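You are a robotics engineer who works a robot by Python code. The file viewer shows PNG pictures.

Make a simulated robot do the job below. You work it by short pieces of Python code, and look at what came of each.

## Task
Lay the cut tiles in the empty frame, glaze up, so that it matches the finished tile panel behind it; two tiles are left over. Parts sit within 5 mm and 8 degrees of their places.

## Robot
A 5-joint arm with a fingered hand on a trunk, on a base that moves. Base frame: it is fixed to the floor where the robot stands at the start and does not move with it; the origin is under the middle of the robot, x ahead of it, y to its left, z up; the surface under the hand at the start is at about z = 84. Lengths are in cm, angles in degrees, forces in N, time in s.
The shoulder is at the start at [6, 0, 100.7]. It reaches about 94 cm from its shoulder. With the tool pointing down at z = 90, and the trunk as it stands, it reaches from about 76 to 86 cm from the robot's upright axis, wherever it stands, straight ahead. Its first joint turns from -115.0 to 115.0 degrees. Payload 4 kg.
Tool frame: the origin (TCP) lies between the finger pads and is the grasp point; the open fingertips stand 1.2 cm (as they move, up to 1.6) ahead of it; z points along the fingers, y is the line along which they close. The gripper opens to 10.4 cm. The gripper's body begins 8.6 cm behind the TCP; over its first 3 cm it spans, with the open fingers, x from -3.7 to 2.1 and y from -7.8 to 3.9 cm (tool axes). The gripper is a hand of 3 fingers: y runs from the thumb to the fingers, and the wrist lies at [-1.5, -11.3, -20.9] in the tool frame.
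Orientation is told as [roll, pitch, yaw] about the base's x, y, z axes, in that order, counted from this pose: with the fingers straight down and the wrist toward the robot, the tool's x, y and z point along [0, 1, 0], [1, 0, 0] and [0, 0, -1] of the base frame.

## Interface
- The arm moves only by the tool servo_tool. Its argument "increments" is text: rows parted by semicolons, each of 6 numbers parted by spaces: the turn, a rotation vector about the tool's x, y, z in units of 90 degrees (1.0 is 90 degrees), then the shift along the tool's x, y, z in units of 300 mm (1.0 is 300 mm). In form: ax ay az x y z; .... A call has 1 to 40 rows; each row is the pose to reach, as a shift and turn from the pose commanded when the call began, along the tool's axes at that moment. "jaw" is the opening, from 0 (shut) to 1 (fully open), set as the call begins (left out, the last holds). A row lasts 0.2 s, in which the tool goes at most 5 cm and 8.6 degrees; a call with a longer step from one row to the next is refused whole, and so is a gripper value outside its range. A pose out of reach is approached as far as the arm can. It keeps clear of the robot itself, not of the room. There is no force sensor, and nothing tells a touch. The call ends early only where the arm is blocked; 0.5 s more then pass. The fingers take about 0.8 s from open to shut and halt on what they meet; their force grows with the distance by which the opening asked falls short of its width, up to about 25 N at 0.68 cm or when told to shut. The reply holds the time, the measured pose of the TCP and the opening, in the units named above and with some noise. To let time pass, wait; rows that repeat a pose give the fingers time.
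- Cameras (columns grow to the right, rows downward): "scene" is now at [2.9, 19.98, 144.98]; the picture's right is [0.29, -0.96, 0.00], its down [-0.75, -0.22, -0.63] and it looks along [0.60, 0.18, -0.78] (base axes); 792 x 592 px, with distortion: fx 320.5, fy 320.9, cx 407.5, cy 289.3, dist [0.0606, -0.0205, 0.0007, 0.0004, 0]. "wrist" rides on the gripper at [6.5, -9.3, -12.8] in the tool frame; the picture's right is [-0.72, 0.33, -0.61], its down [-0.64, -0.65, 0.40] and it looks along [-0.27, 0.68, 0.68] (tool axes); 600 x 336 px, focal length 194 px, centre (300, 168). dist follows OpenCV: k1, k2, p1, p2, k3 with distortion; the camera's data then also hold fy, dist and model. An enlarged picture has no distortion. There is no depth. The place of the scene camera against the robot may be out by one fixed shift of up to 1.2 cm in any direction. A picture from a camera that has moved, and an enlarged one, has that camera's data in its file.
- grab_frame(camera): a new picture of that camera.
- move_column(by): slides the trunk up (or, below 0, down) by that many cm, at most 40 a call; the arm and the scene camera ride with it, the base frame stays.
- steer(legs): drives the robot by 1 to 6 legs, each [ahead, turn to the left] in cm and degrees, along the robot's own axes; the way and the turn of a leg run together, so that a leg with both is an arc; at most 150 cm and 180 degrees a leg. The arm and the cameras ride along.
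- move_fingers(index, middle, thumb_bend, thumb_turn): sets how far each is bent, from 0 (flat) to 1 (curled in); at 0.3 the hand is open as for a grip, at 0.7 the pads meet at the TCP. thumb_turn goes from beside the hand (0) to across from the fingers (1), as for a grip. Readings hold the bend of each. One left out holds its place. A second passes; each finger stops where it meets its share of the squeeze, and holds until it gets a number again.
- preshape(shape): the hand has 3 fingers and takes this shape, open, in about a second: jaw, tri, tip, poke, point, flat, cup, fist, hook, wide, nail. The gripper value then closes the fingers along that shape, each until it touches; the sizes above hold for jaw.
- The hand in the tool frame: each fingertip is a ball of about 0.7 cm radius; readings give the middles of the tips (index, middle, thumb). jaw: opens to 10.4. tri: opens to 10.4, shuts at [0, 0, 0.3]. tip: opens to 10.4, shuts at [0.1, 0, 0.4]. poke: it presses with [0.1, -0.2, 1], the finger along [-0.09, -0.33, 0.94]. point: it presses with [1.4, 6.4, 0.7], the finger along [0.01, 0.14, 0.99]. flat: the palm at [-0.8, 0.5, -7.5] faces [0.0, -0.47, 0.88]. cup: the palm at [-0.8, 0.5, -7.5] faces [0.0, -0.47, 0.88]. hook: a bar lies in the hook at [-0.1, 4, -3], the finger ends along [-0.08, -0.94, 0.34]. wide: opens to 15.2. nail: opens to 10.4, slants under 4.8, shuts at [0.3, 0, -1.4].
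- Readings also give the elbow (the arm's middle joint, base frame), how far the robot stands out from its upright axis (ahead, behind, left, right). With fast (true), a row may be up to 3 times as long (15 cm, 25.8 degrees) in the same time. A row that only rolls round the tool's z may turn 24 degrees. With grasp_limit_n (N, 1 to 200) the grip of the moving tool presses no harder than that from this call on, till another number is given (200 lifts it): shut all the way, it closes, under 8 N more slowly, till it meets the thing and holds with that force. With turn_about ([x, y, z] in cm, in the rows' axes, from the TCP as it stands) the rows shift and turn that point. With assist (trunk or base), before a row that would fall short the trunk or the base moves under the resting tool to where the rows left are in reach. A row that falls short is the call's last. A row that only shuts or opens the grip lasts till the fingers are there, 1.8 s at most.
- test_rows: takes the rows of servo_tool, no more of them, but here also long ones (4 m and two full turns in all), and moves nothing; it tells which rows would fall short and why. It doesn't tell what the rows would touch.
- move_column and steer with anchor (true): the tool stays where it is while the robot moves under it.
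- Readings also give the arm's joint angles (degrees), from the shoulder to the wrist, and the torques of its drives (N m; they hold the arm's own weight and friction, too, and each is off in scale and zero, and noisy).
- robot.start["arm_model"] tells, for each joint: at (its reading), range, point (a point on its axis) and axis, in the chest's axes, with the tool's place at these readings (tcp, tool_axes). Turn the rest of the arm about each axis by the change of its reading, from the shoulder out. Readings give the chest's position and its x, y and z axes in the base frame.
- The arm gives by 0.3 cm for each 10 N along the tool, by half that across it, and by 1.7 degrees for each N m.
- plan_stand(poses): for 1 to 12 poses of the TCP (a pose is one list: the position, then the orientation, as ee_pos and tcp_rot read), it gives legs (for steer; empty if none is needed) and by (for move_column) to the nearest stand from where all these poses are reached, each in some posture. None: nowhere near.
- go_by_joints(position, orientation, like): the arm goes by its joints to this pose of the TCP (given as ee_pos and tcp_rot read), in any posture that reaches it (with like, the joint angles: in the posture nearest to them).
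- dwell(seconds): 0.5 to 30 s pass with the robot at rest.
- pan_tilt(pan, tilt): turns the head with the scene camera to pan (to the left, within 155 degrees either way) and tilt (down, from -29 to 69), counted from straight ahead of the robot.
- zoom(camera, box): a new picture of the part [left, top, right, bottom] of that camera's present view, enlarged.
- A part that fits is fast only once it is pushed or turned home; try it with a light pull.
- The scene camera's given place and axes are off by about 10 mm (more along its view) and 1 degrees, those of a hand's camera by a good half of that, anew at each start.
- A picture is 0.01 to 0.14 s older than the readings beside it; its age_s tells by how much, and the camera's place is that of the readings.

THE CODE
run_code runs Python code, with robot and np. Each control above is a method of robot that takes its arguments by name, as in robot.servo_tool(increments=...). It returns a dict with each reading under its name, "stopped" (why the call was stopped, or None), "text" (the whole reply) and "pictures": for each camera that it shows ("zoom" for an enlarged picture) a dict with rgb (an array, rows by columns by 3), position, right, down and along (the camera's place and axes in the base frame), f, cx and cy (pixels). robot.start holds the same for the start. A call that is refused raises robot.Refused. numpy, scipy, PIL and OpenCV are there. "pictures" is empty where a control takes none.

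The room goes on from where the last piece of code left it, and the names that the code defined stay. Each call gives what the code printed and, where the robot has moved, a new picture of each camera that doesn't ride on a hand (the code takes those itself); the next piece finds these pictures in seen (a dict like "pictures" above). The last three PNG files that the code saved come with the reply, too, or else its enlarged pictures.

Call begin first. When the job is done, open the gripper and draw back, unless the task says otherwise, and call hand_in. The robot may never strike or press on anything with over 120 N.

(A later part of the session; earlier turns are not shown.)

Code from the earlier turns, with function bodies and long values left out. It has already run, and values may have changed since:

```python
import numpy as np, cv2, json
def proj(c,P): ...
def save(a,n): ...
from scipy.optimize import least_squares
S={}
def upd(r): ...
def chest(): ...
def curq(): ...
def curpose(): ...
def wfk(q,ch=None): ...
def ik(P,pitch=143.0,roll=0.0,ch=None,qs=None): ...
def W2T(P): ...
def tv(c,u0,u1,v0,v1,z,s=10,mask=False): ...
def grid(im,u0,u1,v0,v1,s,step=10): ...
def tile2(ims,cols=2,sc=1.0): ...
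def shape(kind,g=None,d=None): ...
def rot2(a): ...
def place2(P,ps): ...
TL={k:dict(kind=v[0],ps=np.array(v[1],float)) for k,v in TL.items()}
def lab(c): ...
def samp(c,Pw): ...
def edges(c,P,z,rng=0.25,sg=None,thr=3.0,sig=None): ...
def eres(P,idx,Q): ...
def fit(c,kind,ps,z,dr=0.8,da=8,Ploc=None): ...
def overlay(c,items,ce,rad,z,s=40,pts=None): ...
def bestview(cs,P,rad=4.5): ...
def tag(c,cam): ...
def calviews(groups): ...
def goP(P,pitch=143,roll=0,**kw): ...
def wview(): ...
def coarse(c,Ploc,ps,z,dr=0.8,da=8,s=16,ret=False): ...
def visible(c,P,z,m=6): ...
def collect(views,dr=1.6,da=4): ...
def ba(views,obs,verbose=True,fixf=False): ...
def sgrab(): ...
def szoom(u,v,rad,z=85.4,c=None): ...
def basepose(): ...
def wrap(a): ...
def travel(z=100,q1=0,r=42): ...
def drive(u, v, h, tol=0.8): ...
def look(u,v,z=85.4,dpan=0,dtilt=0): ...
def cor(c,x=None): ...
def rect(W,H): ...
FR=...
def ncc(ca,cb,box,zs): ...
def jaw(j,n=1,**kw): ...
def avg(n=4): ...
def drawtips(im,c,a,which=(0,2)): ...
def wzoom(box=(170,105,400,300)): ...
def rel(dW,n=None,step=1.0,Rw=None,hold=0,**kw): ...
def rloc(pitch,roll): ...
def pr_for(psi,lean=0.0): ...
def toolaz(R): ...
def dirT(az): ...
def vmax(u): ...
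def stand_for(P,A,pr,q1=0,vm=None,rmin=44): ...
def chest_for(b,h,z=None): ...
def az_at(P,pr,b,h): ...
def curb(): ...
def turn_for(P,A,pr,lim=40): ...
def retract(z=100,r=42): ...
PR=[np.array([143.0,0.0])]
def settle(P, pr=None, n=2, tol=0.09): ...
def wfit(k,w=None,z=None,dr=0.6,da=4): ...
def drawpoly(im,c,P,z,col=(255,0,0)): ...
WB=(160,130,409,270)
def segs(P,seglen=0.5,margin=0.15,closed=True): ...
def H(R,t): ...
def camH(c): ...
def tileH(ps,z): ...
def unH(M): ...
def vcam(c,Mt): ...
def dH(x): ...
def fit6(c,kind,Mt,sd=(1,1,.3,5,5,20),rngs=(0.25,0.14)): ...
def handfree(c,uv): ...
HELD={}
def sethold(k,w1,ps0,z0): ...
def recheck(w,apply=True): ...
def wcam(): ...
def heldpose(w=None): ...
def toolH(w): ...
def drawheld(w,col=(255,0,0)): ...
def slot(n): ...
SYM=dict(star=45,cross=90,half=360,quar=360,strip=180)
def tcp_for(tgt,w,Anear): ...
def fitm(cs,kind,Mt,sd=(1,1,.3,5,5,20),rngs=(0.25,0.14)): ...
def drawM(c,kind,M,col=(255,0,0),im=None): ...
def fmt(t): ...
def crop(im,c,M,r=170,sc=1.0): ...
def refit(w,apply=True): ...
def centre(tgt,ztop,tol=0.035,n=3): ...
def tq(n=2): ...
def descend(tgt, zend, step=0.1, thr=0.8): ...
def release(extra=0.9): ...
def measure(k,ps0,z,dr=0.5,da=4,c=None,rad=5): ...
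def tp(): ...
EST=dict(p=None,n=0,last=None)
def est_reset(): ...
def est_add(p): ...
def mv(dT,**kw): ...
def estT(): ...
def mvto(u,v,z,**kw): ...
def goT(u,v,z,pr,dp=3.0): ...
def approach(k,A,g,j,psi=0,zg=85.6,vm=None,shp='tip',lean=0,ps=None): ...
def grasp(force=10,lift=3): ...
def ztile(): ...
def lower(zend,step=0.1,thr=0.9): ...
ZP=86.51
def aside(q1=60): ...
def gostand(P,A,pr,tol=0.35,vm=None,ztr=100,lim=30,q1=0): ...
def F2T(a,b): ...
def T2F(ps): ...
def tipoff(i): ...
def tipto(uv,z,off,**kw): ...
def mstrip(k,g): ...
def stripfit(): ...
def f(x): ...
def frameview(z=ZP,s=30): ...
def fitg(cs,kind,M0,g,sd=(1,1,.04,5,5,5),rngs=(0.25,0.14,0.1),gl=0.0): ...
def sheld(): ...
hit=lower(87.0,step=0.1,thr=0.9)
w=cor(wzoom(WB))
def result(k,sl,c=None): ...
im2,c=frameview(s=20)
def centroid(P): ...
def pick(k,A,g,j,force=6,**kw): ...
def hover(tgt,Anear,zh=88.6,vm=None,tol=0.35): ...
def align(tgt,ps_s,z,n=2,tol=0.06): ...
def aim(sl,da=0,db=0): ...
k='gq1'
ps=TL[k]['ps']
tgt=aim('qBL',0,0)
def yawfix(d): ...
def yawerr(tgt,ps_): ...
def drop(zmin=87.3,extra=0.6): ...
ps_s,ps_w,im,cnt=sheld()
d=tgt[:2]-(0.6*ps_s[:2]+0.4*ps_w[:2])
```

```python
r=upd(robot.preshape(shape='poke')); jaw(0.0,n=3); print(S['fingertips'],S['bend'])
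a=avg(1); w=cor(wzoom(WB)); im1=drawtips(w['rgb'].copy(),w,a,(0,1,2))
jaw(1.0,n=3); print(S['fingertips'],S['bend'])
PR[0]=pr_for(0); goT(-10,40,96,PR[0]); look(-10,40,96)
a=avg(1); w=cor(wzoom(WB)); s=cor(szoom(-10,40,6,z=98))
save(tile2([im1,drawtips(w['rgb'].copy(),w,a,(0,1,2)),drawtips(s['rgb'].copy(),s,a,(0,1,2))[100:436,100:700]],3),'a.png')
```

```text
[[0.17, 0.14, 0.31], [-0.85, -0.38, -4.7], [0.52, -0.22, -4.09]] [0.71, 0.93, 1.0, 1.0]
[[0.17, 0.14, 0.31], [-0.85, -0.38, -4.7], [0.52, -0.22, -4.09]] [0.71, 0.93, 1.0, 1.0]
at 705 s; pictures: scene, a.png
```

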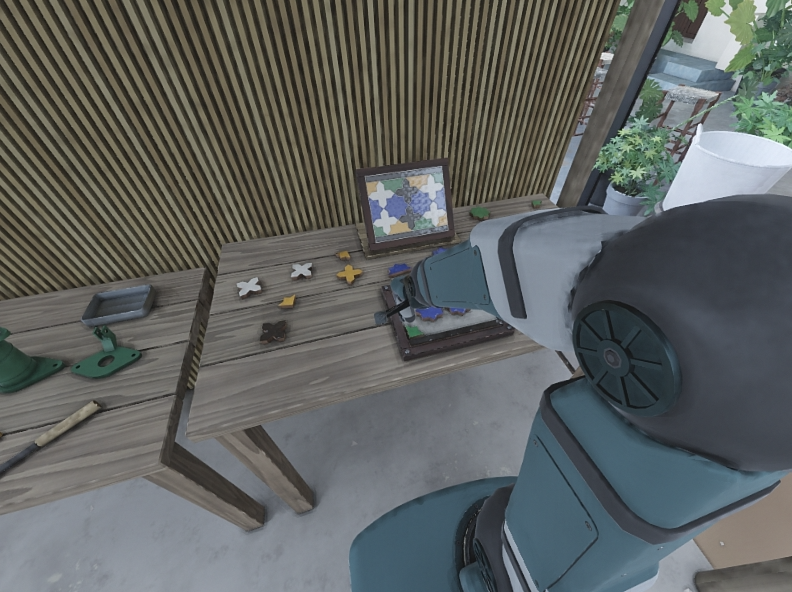

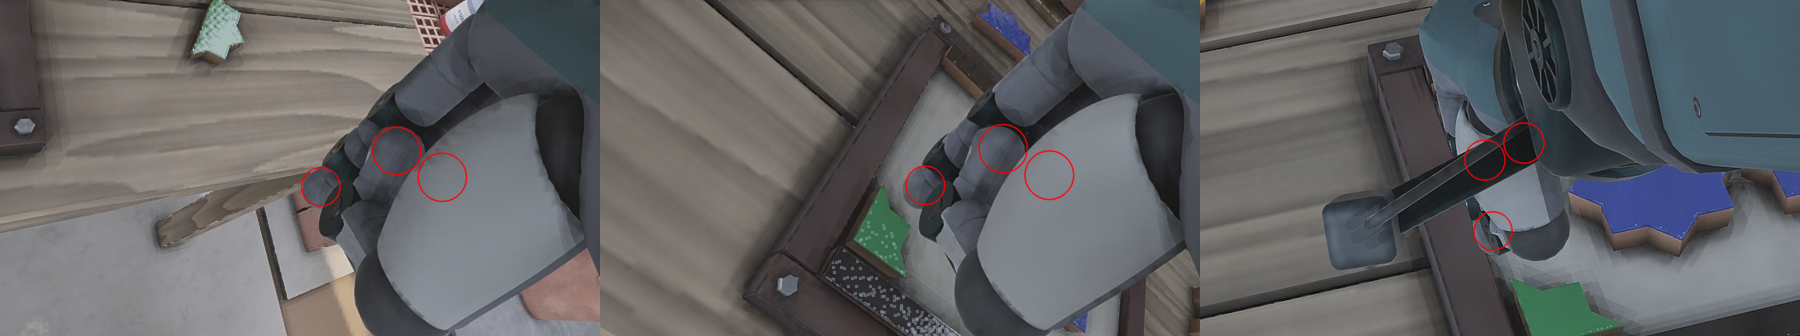

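```python
RB=0.66
def pushline(p0,p1,z=86.55,zup=88.6):
    # ball centre from p0 to p1 (table uv); comes down at p0, backs off and rises
    p0=np.array(p0); p1=np.array(p1); tip=np.array([0.12,0.1,0.33])
    if estT()[2]>92 or np.linalg.norm(estT()[:2]-p0)>9:
        if estT()[2]<90: mv([0,0,91-estT()[2]],step=1.5)
        goT(*p0,92,PR[0]); mvto(*p0,90,step=1.5)
    off=W2T(curpose()[1]@tip)[:2]
    mvto(*(p0-off),zup,step=1.5); off=W2T(curpose()[1]@tip)[:2]; mvto(*(p0-off),z+1.4,step=0.7); t0=tq(1)
    for zz in (z+0.9,z+0.45,z):
        mvto(*(p0-off),zz,step=0.5); d=tq(1)-t0
        if d[1]>1.6 and d[2]>0.7: mv([0,0,2]); raise Exception('finger landed on something at %.2f %s'%(zz,d))
    t0=tq(1); mvto(*(p1-off),z,step=0.12); d=tq(1)-t0
    e=(p0-p1)/np.linalg.norm(p0-p1); mv(np.r_[e*0.35,0],step=0.2); mvto(*estT()[:2],zup,step=0.8)
    print('pushed',round(np.linalg.norm(p1-p0),2),'dtq',d.round(1))
def push(k,loc,dirF,dist,gap=0.4):
    # loc: ball centre at first contact, tile frame; dirF: direction in frame axes
    ps=TL[k]['ps']; c=place2(np.array(loc,float),ps); e=rot2(FR[2])@np.array(dirF,float); e/=np.linalg.norm(e)
    z=86.55 if TL[k].get('z',85.35)>86 else 85.4
    pushline(c-e*gap,c+e*dist,z=z,zup=z+2.05); ps[:2]+=e*dist
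NX=2.828-0.08+RB; NY=1.172+0.414*(RB-0.08)+0.03
def err(k):
    t=slot(TL[k]['slot']); return rot2(-FR[2])@(TL[k]['ps'][:2]-t[:2])
e=err('gq1')
push('gq1',rot2(-45)@[NY,NX],(0,-1),e[1]+0.1)
push('gq1',rot2(-45)@[NX,NY],(-1,0),e[0]+0.1)
e=err('yh1')
push('yh1',(NX,NY),(0,1),-e[1]+0.08)
mv([0,0,6],step=2); aside(45); look(*FR[:2]); c=sgrab()
save(tile2([result('gq1','qBL',c),result('yh1','hTR',c)]),'a.png')
```

```text
pushed 0.88 dtq [ 0.2  0.6 -0.   0.   0. ]
pushed 0.97 dtq [-1.9  0.2  0.4  0.   0.2]
pushed 0.7 dtq [-0.2 -0.8 -0.2 -0.1  0.1]
gq1 error [-0.07 -0.24] 0.2 edges 1.0 0.008 tilt [-0.3  0.6]
yh1 error [-0.23  0.14] 0.1 edges 1.0 0.008 tilt [0.4 0.4]
at 749 s; pictures: scene, a.png
```

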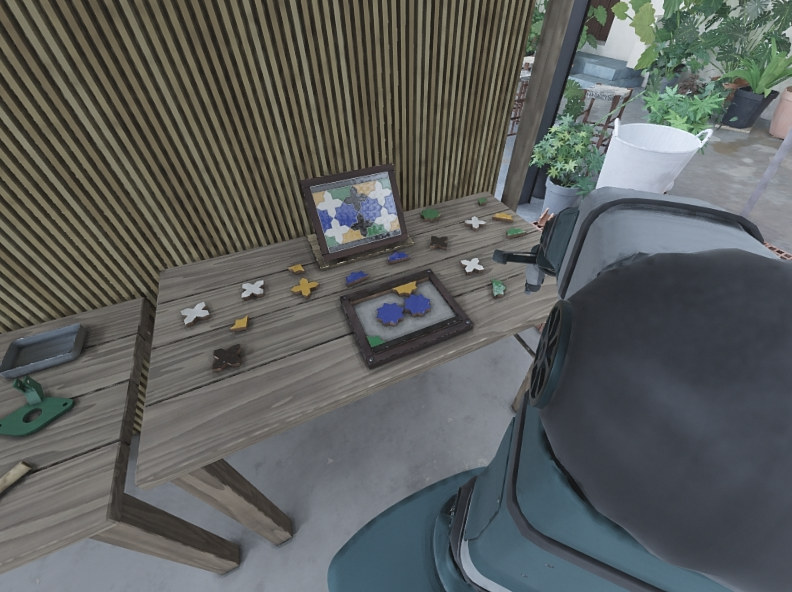

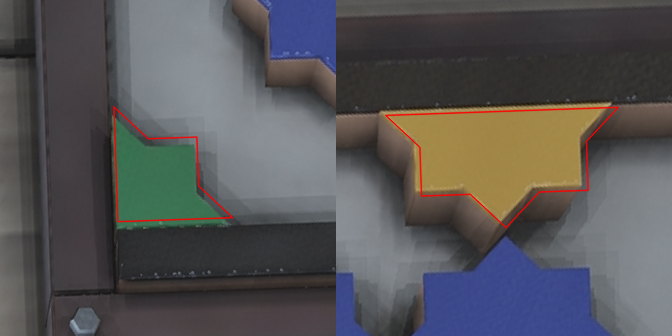

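```python
e=err('yh1')
push('yh1',(1.8,-NX),(1,0),-e[0])
mv([0,0,6],step=2); aside(45); look(*FR[:2]); c=sgrab()
im1=result('yh1','hTR',c)
k='yq2'; ps=TL[k]['ps']
im=pick(k,wrap(ps[2]-135),(2.05,0),0.42,zg=85.65)
def hover(tgt,Anear,zh=88.6,vm=None,tol=0.35):
    pr=HELD['pr']; kind=TL[HELD['k']]['kind']
    w=cor(wzoom(WB)); M,pw,tw,cw=fitg([w],kind,camH(w)@HELD['T'],HELD['g'],sd=(1,1,.02,0.7,0.7,3))
    Mt=toolH(w); A=toolaz(Mt[:3,:3]); sym=SYM[kind]; da=tgt[2]-pw[2]; da+=sym*np.round((Anear-A-da)/sym)
    P=tgt[:2]+rot2(da)@(W2T(Mt[:3,3])[:2]-pw[:2]); A=A+da; print('to',P.round(2),round(A,1),'tilt',tw.round(1),cw)
    if estT()[2]<93: mv([0,0,94-estT()[2]],step=1.5)
    gostand(P,A,pr,vm=vm,tol=tol)
    goT(*P,95,pr); mvto(*P,zh+2+HELD['dz'],step=1.5); mvto(*P,zh+HELD['dz'],step=1.0)
    look(*tgt[:2]); return sheld()
tgt=aim('qBR',-0.15,0.08); ps_s,ps_w,im2,cnt=hover(tgt,2,zh=88.4); ps_s,im2=align(tgt,ps_s,88.0); print(T2F(ps_s))
save(im,'a.png'); save(np.hstack([im1,im2]),'b.png')
```

```text
pushed 0.63 dtq [ 0.1  0.  -0.1  0.   0. ]
yh1 error [-0.15  0.12] 0.5 edges 1.0 0.009 tilt [0.3 0.4]
stand [-46.3  -1.9] -10.1 az err 0.47
wrist sees [ 0.1   0.13 -0.27] [21] tool az 0.31
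closed gap 2.45 z 85.65 moved [-0.15  0.15  0.4 ] [17] tips [0.03, 1.67, 0.4] [0.01, -2.02, 0.26]
refit [ 0.    0.02 -0.13] [17] free [-0.03  0.18  0.18  0.44 -1.03  0.13] [17]
gap 2.45
to [13.5  42.99] 2.2 tilt [-0.3 -0.4] [17]
stand [17.5 -7.7] 7.2 az err 0.0
held z 88.42: wrist [ 15.09  41.48 137.99] [ 2.6 -4.2] [9] scene [ 14.95  41.23 133.41] [ 2.5 -3.9] [11]
held z 88.00: wrist [ 15.2   41.88 138.01] [ 0.7 -2.9] [8] scene [ 14.98  41.62 132.79] [ 1.3 -2.7] [10]
held z 88.01: wrist [ 15.32  41.93 138.2 ] [ 0.7 -3.3] [9] scene [ 15.22  41.61 135.64] [ 1.1 -3. ] [12]
[ 12.089  -7.852 133.648]
at 823 s; pictures: scene, a.png, b.png
```

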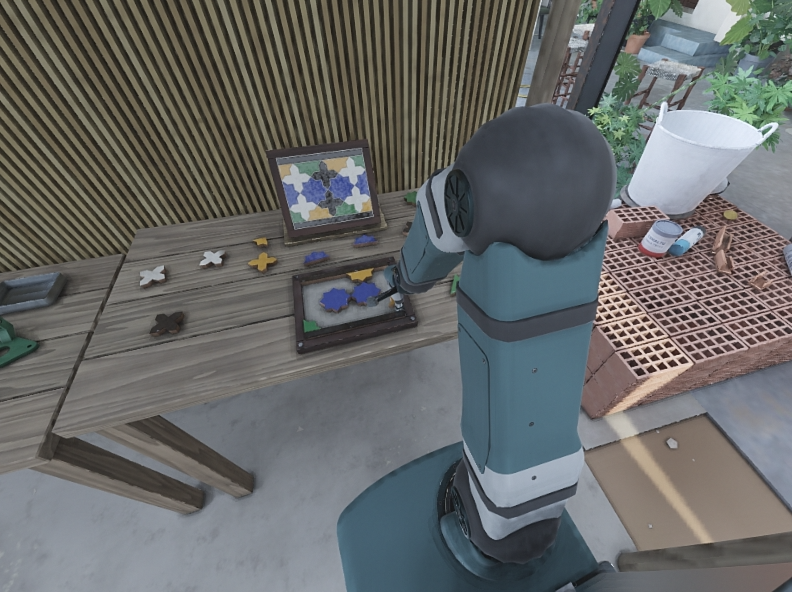

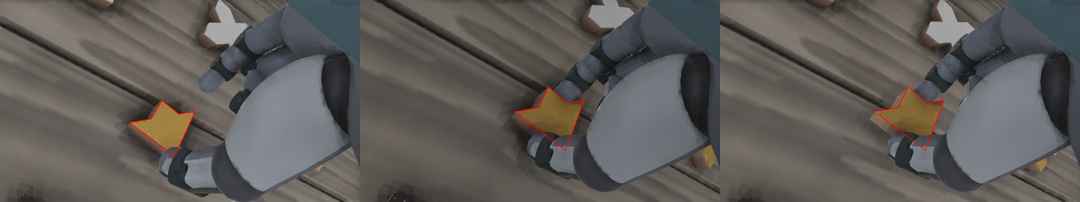

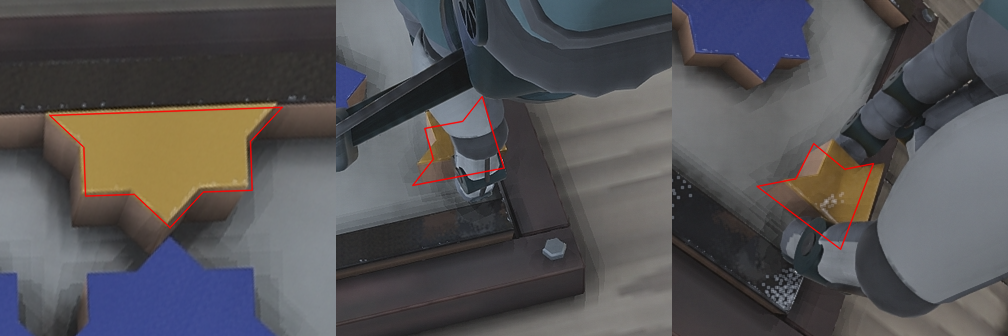

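```python
w=cor(wzoom((220,170,353,245))); s=cor(szoom(*tgt[:2],3,z=88)); a=avg(1); print(S['fingertips'],S['finger_gap'])
M0=camH(w)@HELD['T']
save(tile2([cv2.resize(drawtips(drawM(w,'quar',M0),w,a),None,fx=1.6,fy=1.6,interpolation=cv2.INTER_CUBIC),crop(drawM(s,'quar',M0),s,M0,134,2)]),'a.png')
```

```text
[[-0.05, 1.58, 0.4], [-0.87, -0.32, -5.94], [-0.09, -1.86, 0.32]] 2.2
at 824 s; pictures: scene, a.png
```

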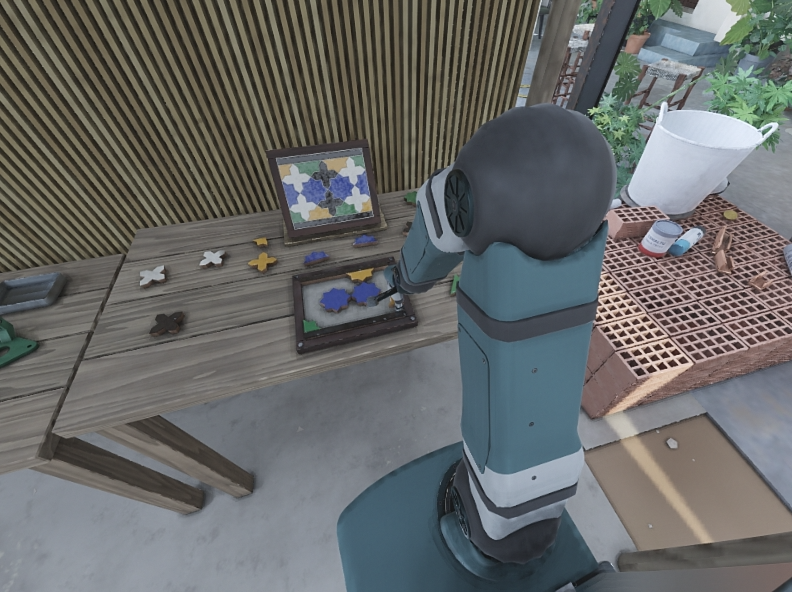

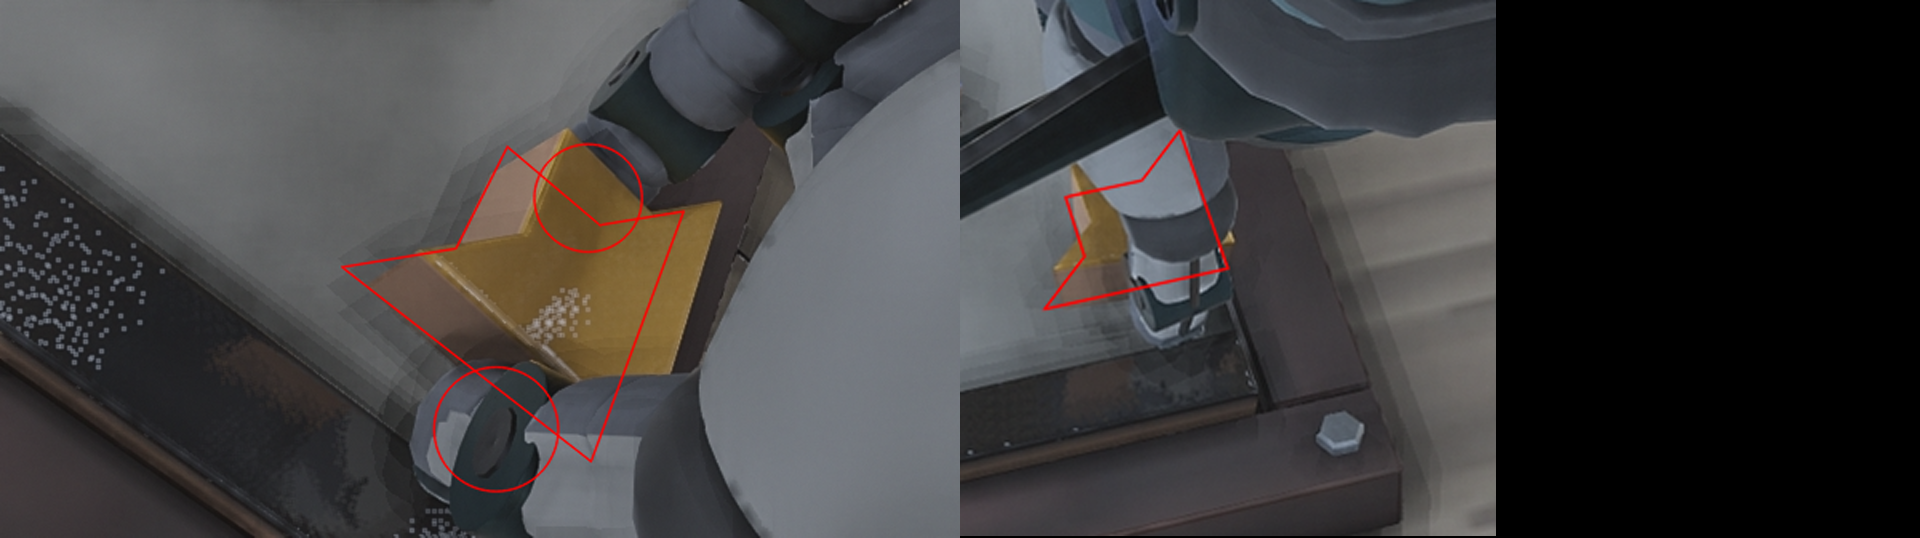

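```python
Pq=shape('quar'); print(Pq)
# vertices: 0 corner, 1 tip(-45), 2 notch, 3 diagonal tip, 4 notch, 5 tip(+45)
pts=[(1,(721,202)),(2,(651,211)),(3,(568,129)),(4,(528,232)),(5,(424,251))]
def f(x):
    Mx=M0@dH(x); return np.concatenate([proj(w,Mx[:3,:3]@np.r_[Pq[i],0]+Mx[:3,3])*1.6-uv for i,uv in pts]+[x[3:5]/4])
r_=least_squares(f,np.zeros(6)); M1=M0@dH(r_.x); print(r_.x.round(2),r_.fun.round(1),fmt(unH(M1)))
M,x,cnt=fitm([w,s],'quar',M1,sd=(1,1,1,8,8,8),rngs=(0.15,0.1)); print(fmt(unH(M)),cnt,T2F(unH(M)[0]),estT())
save(tile2([drawM(w,'quar',M),crop(drawM(s,'quar',M),s,M0,84,2)]),'a.png')
```

```text
[[ 0.071  0.   ]
 [ 2.778 -2.708]
 [ 2.778 -1.151]
 [ 3.929  0.   ]
 [ 2.778  1.151]
 [ 2.778  2.708]]
[-0.12 -0.23  0.82  7.6  -2.76  1.34] [ 0.7 -1.3 -0.   1.5 -0.3 -0.3 -1.5  1.2  1.1 -1.   1.9 -0.7] [ 15.25  41.68 138.22] z 88.84 tilt [7.2 3.7]
[ 15.17  41.64 138.02] z 88.79 tilt [6.4 1.3] [19, 11] [ 12.048  -7.821 136.028] [13.489 43.128 88.309]
at 824 s; pictures: a.png
```

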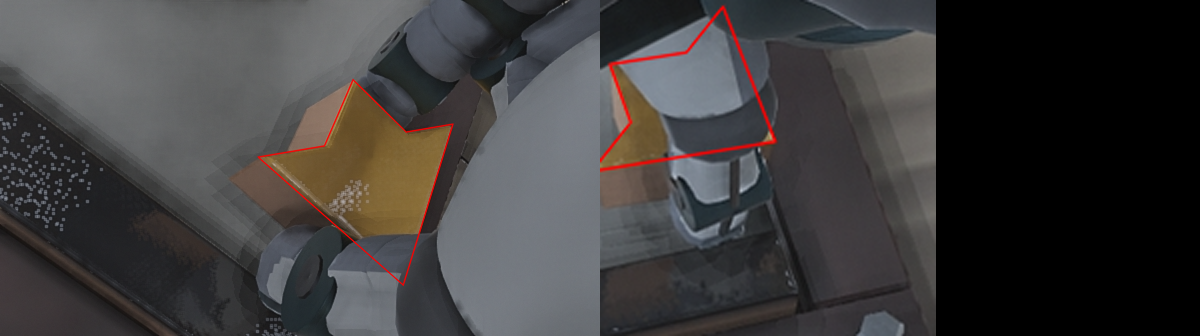

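```python
mv(np.r_[rot2(FR[2])@[-0.45,2.2],0],step=0.7)
mv([0,0,86.8-estT()[2]],step=0.4); lower(86.47-HELD['dz'],step=0.15)
release(0.7); mv([0,0,3],step=0.8); mv([0,0,6],step=2); aside(45); look(*FR[:2])
def remeasure(k,g,z,dr=0.9,da=12,c=None):
    p_,s,fr,e,x6=measure(k,np.array(g,float),z,dr=dr,da=da,c=c); TL[k].update(ps=p_,z=z)
    print(k,'at',p_.round(2),'frame',T2F(p_).round(2),'edges',round(fr,2),round(e,3),'tilt',x6[3:5].round(1))
    P=place2(shape(TL[k]['kind']),p_); return overlay(s,[P],P.mean(0),5.6,z,30)
im=remeasure('yq2',[*F2T(11.6,-5.6),138],ZP); TL['yq2']['slot']='qBR'; save(im,'a.png')
```

```text
lower [(86.36, -0.2, 0.2, 0.04), (86.21, -0.0, 0.3, 0.0), (86.17, 0.1, 0.3, -0.02)] False
yq2 at [ 14.54  43.87 139.88] frame [ 11.49  -5.57 137.89] edges 1.0 0.004 tilt [-0.2 -0.1]
at 840 s; pictures: scene, a.png
```

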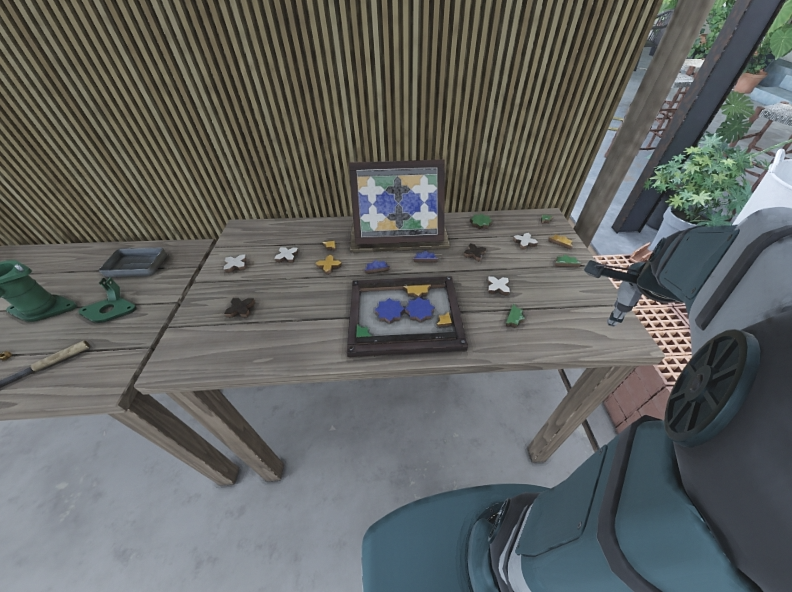

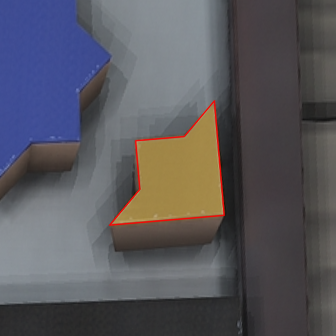

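```python
upd(robot.preshape(shape='poke')); PR[0]=pr_for(0)
push('yq2',rot2(-135)@[-NX,NY+0.05],(1,0),0.55)
TL['yq2']['ps'][2]=137.5
push('yq2',rot2(-135)@[-NY,NX],(0.03,-1),2.5)
mv([0,0,6],step=2); aside(45); look(*FR[:2])
save(result('yq2','qBR'),'a.png')
```

```text
pushed 0.95 dtq [ 0.  -0.2  0.2 -0.  -0. ]
pushed 2.9 dtq [ 0.1  1.5  0.5  0.  -0. ]
yq2 error [0.12 0.01] 4.1 edges 1.0 0.005 tilt [0.2 0.6]
at 877 s; pictures: scene, a.png
```

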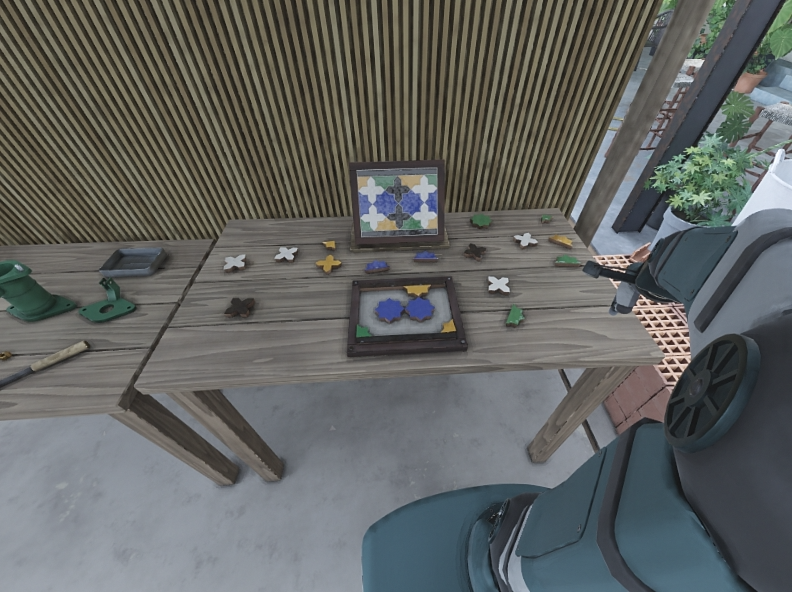

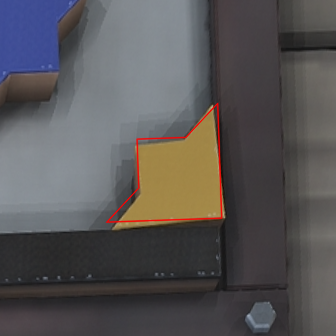

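```python
push('yq2',rot2(-135)@[-1.1,3.8],(0.707,-0.707),0.25)
mv([0,0,6],step=2); aside(70); look(*FR[:2]); c=sgrab()
im=result('yq2','qBR',c)
s=cor(szoom(8,73,8,c=c)); im2=grid(tv(s,-2,18,66,80,84.8,30),-2,18,66,80,30,2)
# trunk plate from two head positions
cs=[]
for pan in (-20,100):
    upd(robot.pan_tilt(pan=pan,tilt=69)); cs.append(sgrab())
cp,cR=chest(); ims=[]
for c in cs:
    xs=np.arange(35,-15,-0.125); ys=np.arange(35,-25,-0.125); X,Y=np.meshgrid(xs,ys,indexing='ij')
    Pw=np.stack([X,Y,np.full_like(X,-13)],-1)@cR.T+cp; uv=proj(c,Pw).astype(np.float32); t=cv2.remap(c['rgb'],uv[...,0],uv[...,1],1)
    for r_ in (20,25,30): cv2.circle(t,(280,280),r_*8,(255,255,0),1)
    ims.append(t)
save(tile2([im,im2]),'a.png'); save(tile2(ims),'b.png')
```

```text
pushed 0.65 dtq [-0.1  0.4 -0.1  0.  -0. ]
yq2 error [ 0.12 -0.06] 2.9 edges 1.0 0.007 tilt [0.2 0.6]
at 901 s; pictures: scene, a.png, b.png
```

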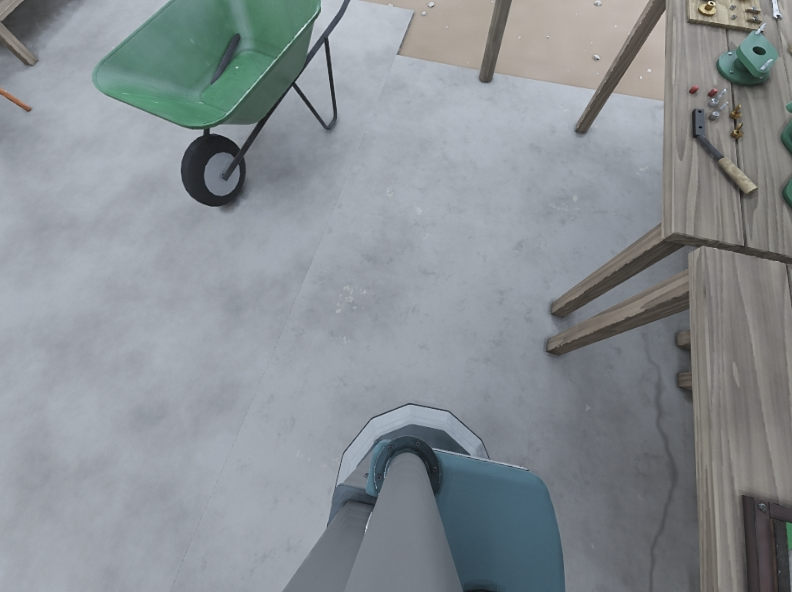

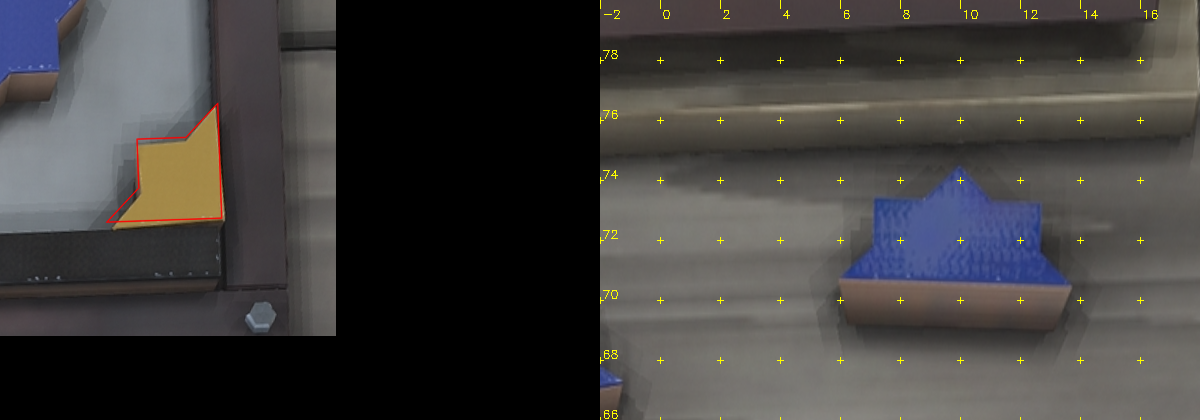

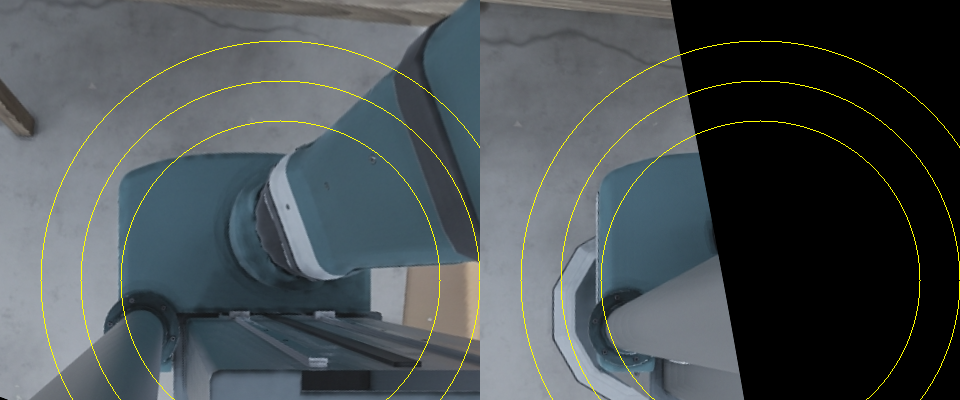

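```python
def gostand(P,A,pr,tol=0.35,vm=None,ztr=100,lim=30,q1=0):
    b,h,rho=stand_for(P,A,pr,vm=vm,q1=q1)
    if b[0]>41: b,h,rho=stand_for(P,A,pr,vm=vm,q1=-15)
    bc,hc=curb(); dh,e=turn_for(P,A,pr,lim); dist=np.linalg.norm(np.array(P[:2])-bc)
    if abs(e)>0.1 or dist>max(78,rho+6.5) or dist<46:
        if not(-90<b[0]<42.5) or rho>82 or np.hypot(b[0]-53.5,b[1]-36.5)<35.5: raise Exception('bad stand %s %.1f'%(b,rho))
        retract(ztr); drive(b[0],b[1],h)
    for it in range(3):
        b,h=curb()
        if abs(az_at(P,pr,b,h)-A)<tol: break
        dh,e=turn_for(P,A,pr,lim+5)
        if abs(dh)>12: retract(ztr)
        r=upd(robot.steer(legs=[[0,float(dh)]]))
        if r['stopped']: raise Exception(r['text'])
    b,h=curb(); print('stand',b.round(1),round(h,1),'az err',round(az_at(P,pr,b,h)-A,2))
def park(k,tgt,Anear,vm=None):
    # set the held tile down on the bare table
    tgt=np.array(tgt,float); ps_s,ps_w,im,cnt=hover(tgt,Anear,zh=87.0,tol=1.0,vm=vm)
    mv([0,0,85.8-ztile()],step=0.4); lower(85.2,step=0.13)
    release(0.7); mv([0,0,3],step=0.8); mv([0,0,6],step=2); aside(45); look(*tgt[:2])
    return np.hstack([im,remeasure(k,ps_s,85.35)])
k='bh1'; ps=TL[k]['ps']
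im=pick(k,wrap(ps[2]-90),(1.7,0.25),0.48,force=4,shp='jaw',zg=85.55); print(S['fingertips']); save(im,'a.png')
```

```text
stand [9.  1.5] 11.4 az err 0.17
wrist sees [-0.07  0.13 -0.16] [26] tool az 0.01
closed gap 2.64 z 85.53 moved [-0.24  0.12 -1.74] [22] tips [0.58, 1.92, 0.33] [-0.08, -2.3, 0.34]
refit [-0.03 -0.03  0.42] [22] free [-0.01  0.01  0.02 -0.04  0.08 -0.02] [22]
gap 2.44
[[0.61, 1.82, 0.42], [-1.07, 2.04, 0.52], [0.0, -2.32, 0.31]]
at 926 s; pictures: scene, a.png
```

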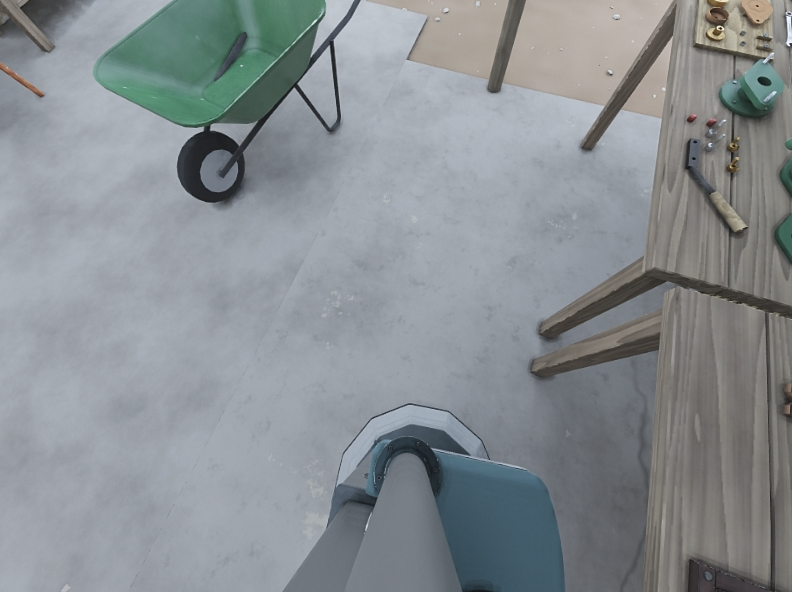

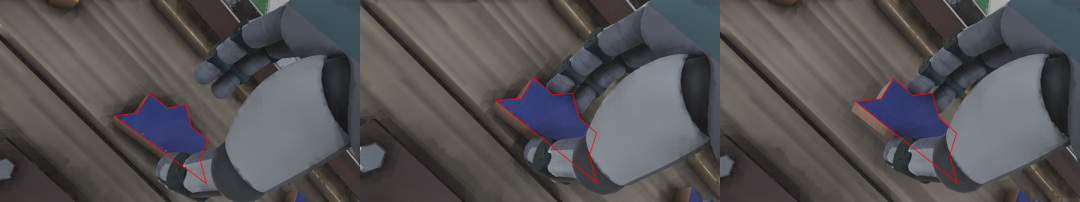

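```python
im=park('bh1',[-23,45,140],50); save(im,'a.png')
```

```text
to [-24.68  46.11] 51.2 tilt [-0.1 -0.2] [22]
stand [33.3  1.4] 51.7 az err -0.07
held z 86.97: wrist [-23.05  45.09 139.59] [-0.  -0.1] [21] scene [-23.15  45.13 139.83] [ 0.9 -0.6] [33]
lower [(85.64, 0.2, 0.3, -0.01), (85.51, -0.1, 0.1, -0.02), (85.4, -0.1, 0.1, 0.01), (85.28, 0.2, 0.2, 0.01), (85.21, 1.6, 1.3, 0.22)] True
bh1 at [-23.12  45.11 139.73] frame [-26.1   -3.02 137.73] edges 1.0 0.019 tilt [-0.  -0.8]
at 962 s; pictures: scene, a.png
```

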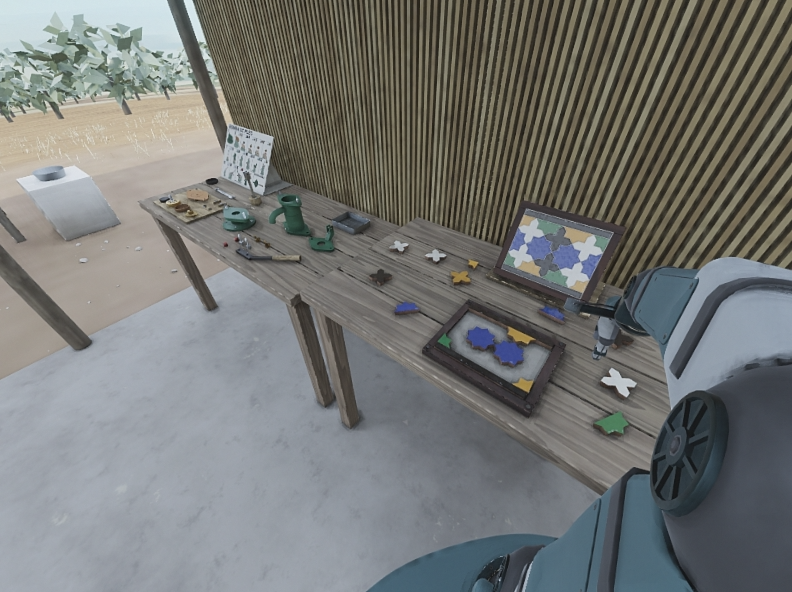

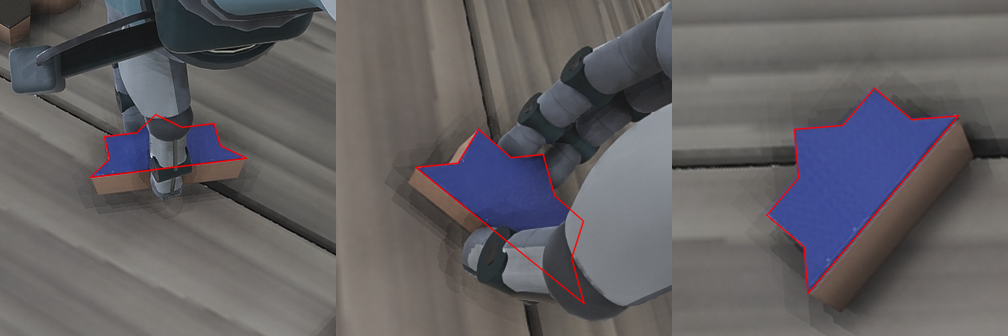

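```python
def lay(k,sl,Anear,da=0,db=0,extra=0.6):
    tgt=aim(sl,da,db); ps_s,ps_w,im,cnt=hover(tgt,Anear,zh=88.4)
    ps_s,im=align(tgt,ps_s,88.1,n=1)
    ye=yawerr(tgt,ps_s)
    if abs(ye)>1.2: print('yaw fix',round(ye,1)); yawfix(ye); ps_s,_,im,_=sheld(); mv(np.r_[tgt[:2]-ps_s[:2],0])
    hit=lower(86.95,step=0.3,thr=1.3)
    if hit: save(im,'b.png'); raise Exception('early touch')
    ps_s,ps_w,im,cnt=sheld(); d=tgt[:2]-ps_s[:2]
    if 0.06<np.linalg.norm(d)<0.4: mv(np.r_[0.9*d,0])
    lower(86.35,step=0.12); release(extra); mv([0,0,3],step=0.8); mv([0,0,6],step=2); aside(45); look(*FR[:2])
    return np.hstack([im,result(k,sl)])
k='bh1'; ps=TL[k]['ps']
im=pick(k,wrap(ps[2]-180),(1.5,0),0.68,force=4,zg=85.55); save(im,'a.png')
im=lay(k,'hR',2); save(im,'b.png')
```

```text
stand [-62.5  -2.3] -39.4 az err 0.53
wrist sees [-0.24  0.03 -0.18] [31] tool az 0.47
closed gap 5.12 z 85.55 moved [ 0.11  0.29 -0.16] [25] tips [0.02, 3.02, 0.37] [0.1, -3.67, 0.28]
refit [ 0.02  0.04 -0.29] [27] free [-0.02 -0.05 -0.03 -0.71  0.58  0.27] [27]
gap 5.12
to [13.5  49.75] 2.4 tilt [-0.5 -0.1] [29]
stand [17.2 -1.2] 1.6 az err 0.14
held z 88.40: wrist [  15.     49.57 -177.68] [-0.  -0.6] [26] scene [  14.99   49.65 -177.25] [-0.5 -1.2] [17]
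held z 88.07: wrist [  14.93   49.37 -177.57] [-0.1 -0.5] [26] scene [  14.92   49.45 -177.19] [-0.4 -0.7] [19]
lower [(87.78, 0.1, 0.1, -0.01), (87.47, -0.3, 0.1, 0.01), (87.19, -0.6, 0.3, 0.02), (86.95, -0.5, 0.2, 0.03)] False
held z 86.95: wrist [  14.89   49.35 -177.73] [-0.2 -0.4] [26] scene [  14.96   49.38 -179.12] [-1.3  0. ] [17]
lower [(86.84, -0.4, 0.2, -0.03), (86.73, -0.3, 0.1, 0.02), (86.61, -0.4, 0.1, -0.03), (86.49, 0.0, 0.5, 0.06), (86.38, 0.9, 1.4, 0.18)] False
bh1 error [-0.07  0.05] 0.6 edges 1.0 0.006 tilt [-0.4 -0.1]
at 1038 s; pictures: scene, a.png, b.png
```

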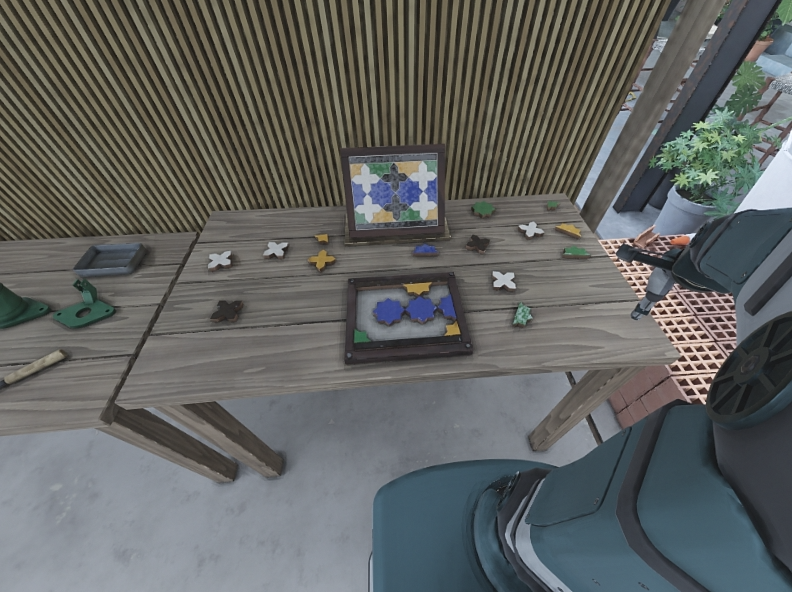

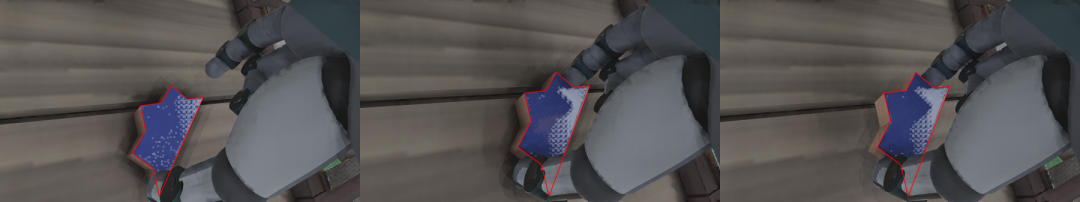

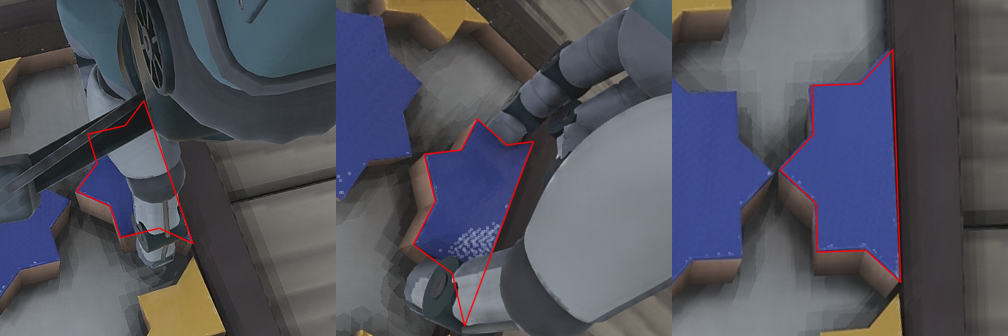

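```python
k='yq1'; ps=TL[k]['ps']
im=pick(k,wrap(ps[2]+135),(2.05,0),0.42,force=3,zg=85.6); save(im,'a.png')
im=park(k,[-23,47,ps[2]+40],50); save(im,'b.png')
```

```text
stand [-5.1  0.9] 9.5 az err 0.08
wrist sees [ 0.15 -0.06 -0.12] [17] tool az 0.27
closed gap 2.14 z 85.6 moved [0.16 0.19 1.46] [13] tips [0.01, 1.59, 0.44] [-0.01, -2.11, 0.29]
refit [-0.    0.01 -0.04] [12] free [ 0.32  0.03  0.34 -2.09  0.15  1.26] [15]
gap 2.13
to [-23.05  45.14] 48.9 tilt [-0.4 -0.2] [12]
stand [28.9  1.7] 48.1 az err 0.02
held z 86.95: wrist [-23.12  46.95 -83.53] [2.  0.9] [12] scene [-23.4   47.07 -82.2 ] [1.4 1.9] [16]
lower [(85.71, -0.1, -0.1, 0.01), (85.59, -0.1, 0.1, 0.01), (85.46, -0.0, -0.1, 0.01), (85.33, -0.3, 0.0, -0.03), (85.2, 0.1, 0.1, 0.01)] False
yq1 at [-23.1   46.87 -84.25] frame [-26.02  -1.26 -86.25] edges 1.0 0.004 tilt [ 0.2 -0.1]
at 1101 s; pictures: scene, a.png, b.png
```

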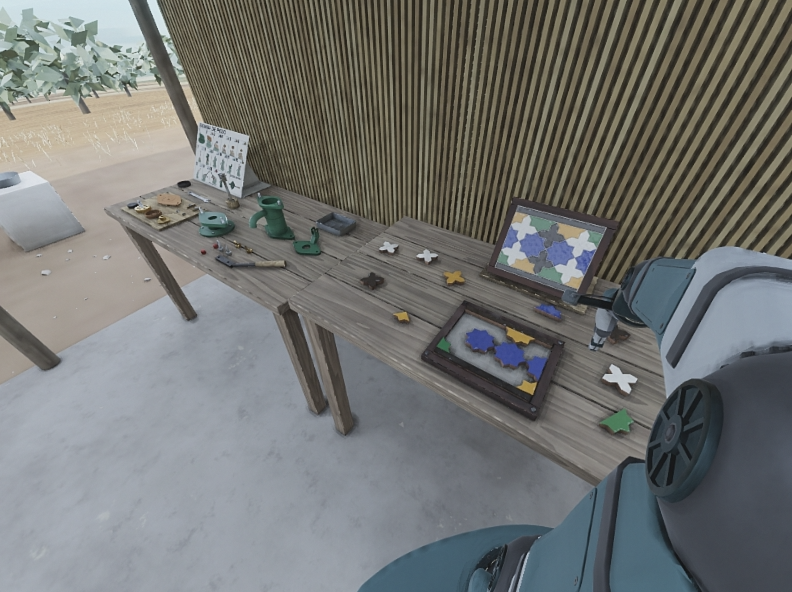

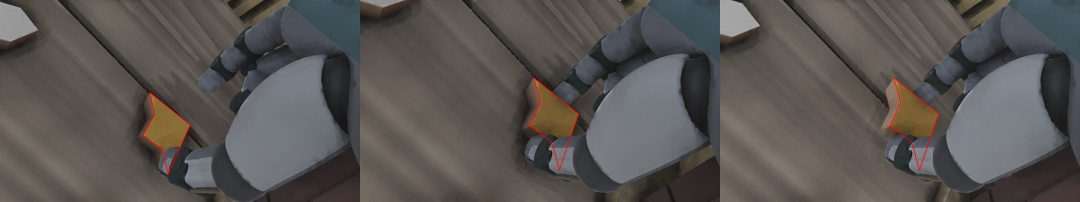

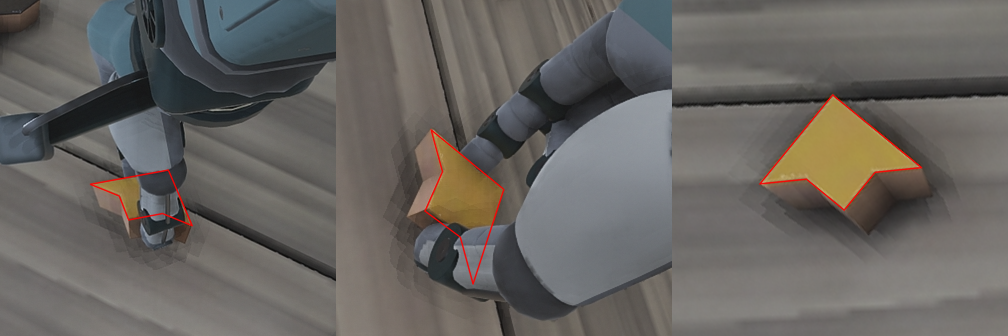

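```python
def wz(box=None):
    w=cor(wzoom(WB if box is None else box)); p=toolH(w)[:3,3]
    if np.linalg.norm(p-EST.get('lastc',np.zeros(3)))>0.04: est_add(p); EST['lastc']=p
    w['position']=w['position']+EST['p']-p; return w
def sheld():
    kind=TL[HELD['k']]['kind']; g=HELD['g']
    w=wz(); z=ztile(); Mw=camH(w)@HELD['T']
    Mw,pw,tw,cw=fitg([w],kind,Mw,g,sd=(1,1,.04,2,2,3))
    s=cor(szoom(*pw[:2],5,z=z)); M0=tileH(pw,z)@H(np.eye(3),[g[0],g[1],-.15])@H(tileH(pw,z)[:3,:3].T@Mw[:3,:3],[0,0,0])@H(np.eye(3),[-g[0],-g[1],.15])
    try: M,ps_,ts,cs=fitg([s],kind,M0,g,sd=(.3,.3,.001,0.7,0.7,1.5))
    except ValueError: M,ps_,ts,cs=M0,pw,tw,[0]
    zw=(Mw@np.array([g[0],g[1],0,1]))[2]
    print('held z %.2f: wrist'%z,pw.round(2),'%.2f'%zw,tw.round(1),cw,'scene',ps_.round(2),cs)
    wt=0.7 if cs[0]>=22 else (0.4 if cs[0]>=14 else 0.1)
    return pw+wt*np.r_[ps_[:2]-pw[:2],wrap(ps_[2]-pw[2])],pw,tile2([crop(drawM(s,kind,M),s,M,168),crop(drawM(w,kind,Mw),w,Mw,168)]),cw[0]
def dropin(k,sl,Anear,da=0,db=0,mincnt=9):
    tgt=aim(sl,da,db); ps_s,ps_w,im,cnt=hover(tgt,Anear,zh=88.5)
    if cnt<mincnt: save(im,'b.png'); raise Exception('tile shifted?')
    ye=yawerr(tgt,ps_s)
    if abs(ye)>1.2: print('yaw fix',round(ye,1)); yawfix(ye); ps_s,_,im,_=sheld()
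    ps_s,im=align(tgt,ps_s,88.05)
    drop(); aside(45); look(*FR[:2])
    return np.hstack([im,result(k,sl)])
k='yq1'; ps=TL[k]['ps']
im=pick(k,wrap(ps[2]+45),(2.05,0),0.42,force=3,zg=85.62); save(im,'a.png')
im=dropin(k,'qTL',2,0.2,-0.05); save(im,'b.png')
```

```text
stand [-58.7  -0.8] -39.7 az err -0.35
wrist sees [ 0.04  0.   -0.32] [21] tool az -0.35
closed gap 2.12 z 85.6 moved [ 0.09 -0.05 -0.62] [18] tips [-0.01, 1.79, 0.41] [-0.01, -1.96, 0.29]
refit [-0.  0.  0.] [18] free [-0.01  0.02 -0.04 -0.5  -1.92 -0.48] [18]
gap 2.12
to [-7.65 55.36] 2.2 tilt [-0.   0.1] [18]
stand [-3.6  2.2] 6.6 az err 0.01
held z 88.53: wrist [ -9.31  56.71 -43.35] 88.63 [-1.2  0.5] [17] scene [ -9.36  56.69 -43.83] [12]
held z 88.02: wrist [ -9.26  56.58 -43.28] 88.12 [-1.3  0.5] [17] scene [ -9.3   56.63 -43.44] [12]
lower [(87.92, -0.0, 0.1, 0.0), (87.81, -0.4, 0.0, 0.01), (87.71, 0.5, 0.7, 0.12), (87.61, 1.6, 1.4, 0.24)] True
yq1 error [ 0.98 -0.31] -1.3 edges 0.62 0.002 tilt [ 0.  -0.4]
at 1173 s; pictures: scene, a.png, b.png
```

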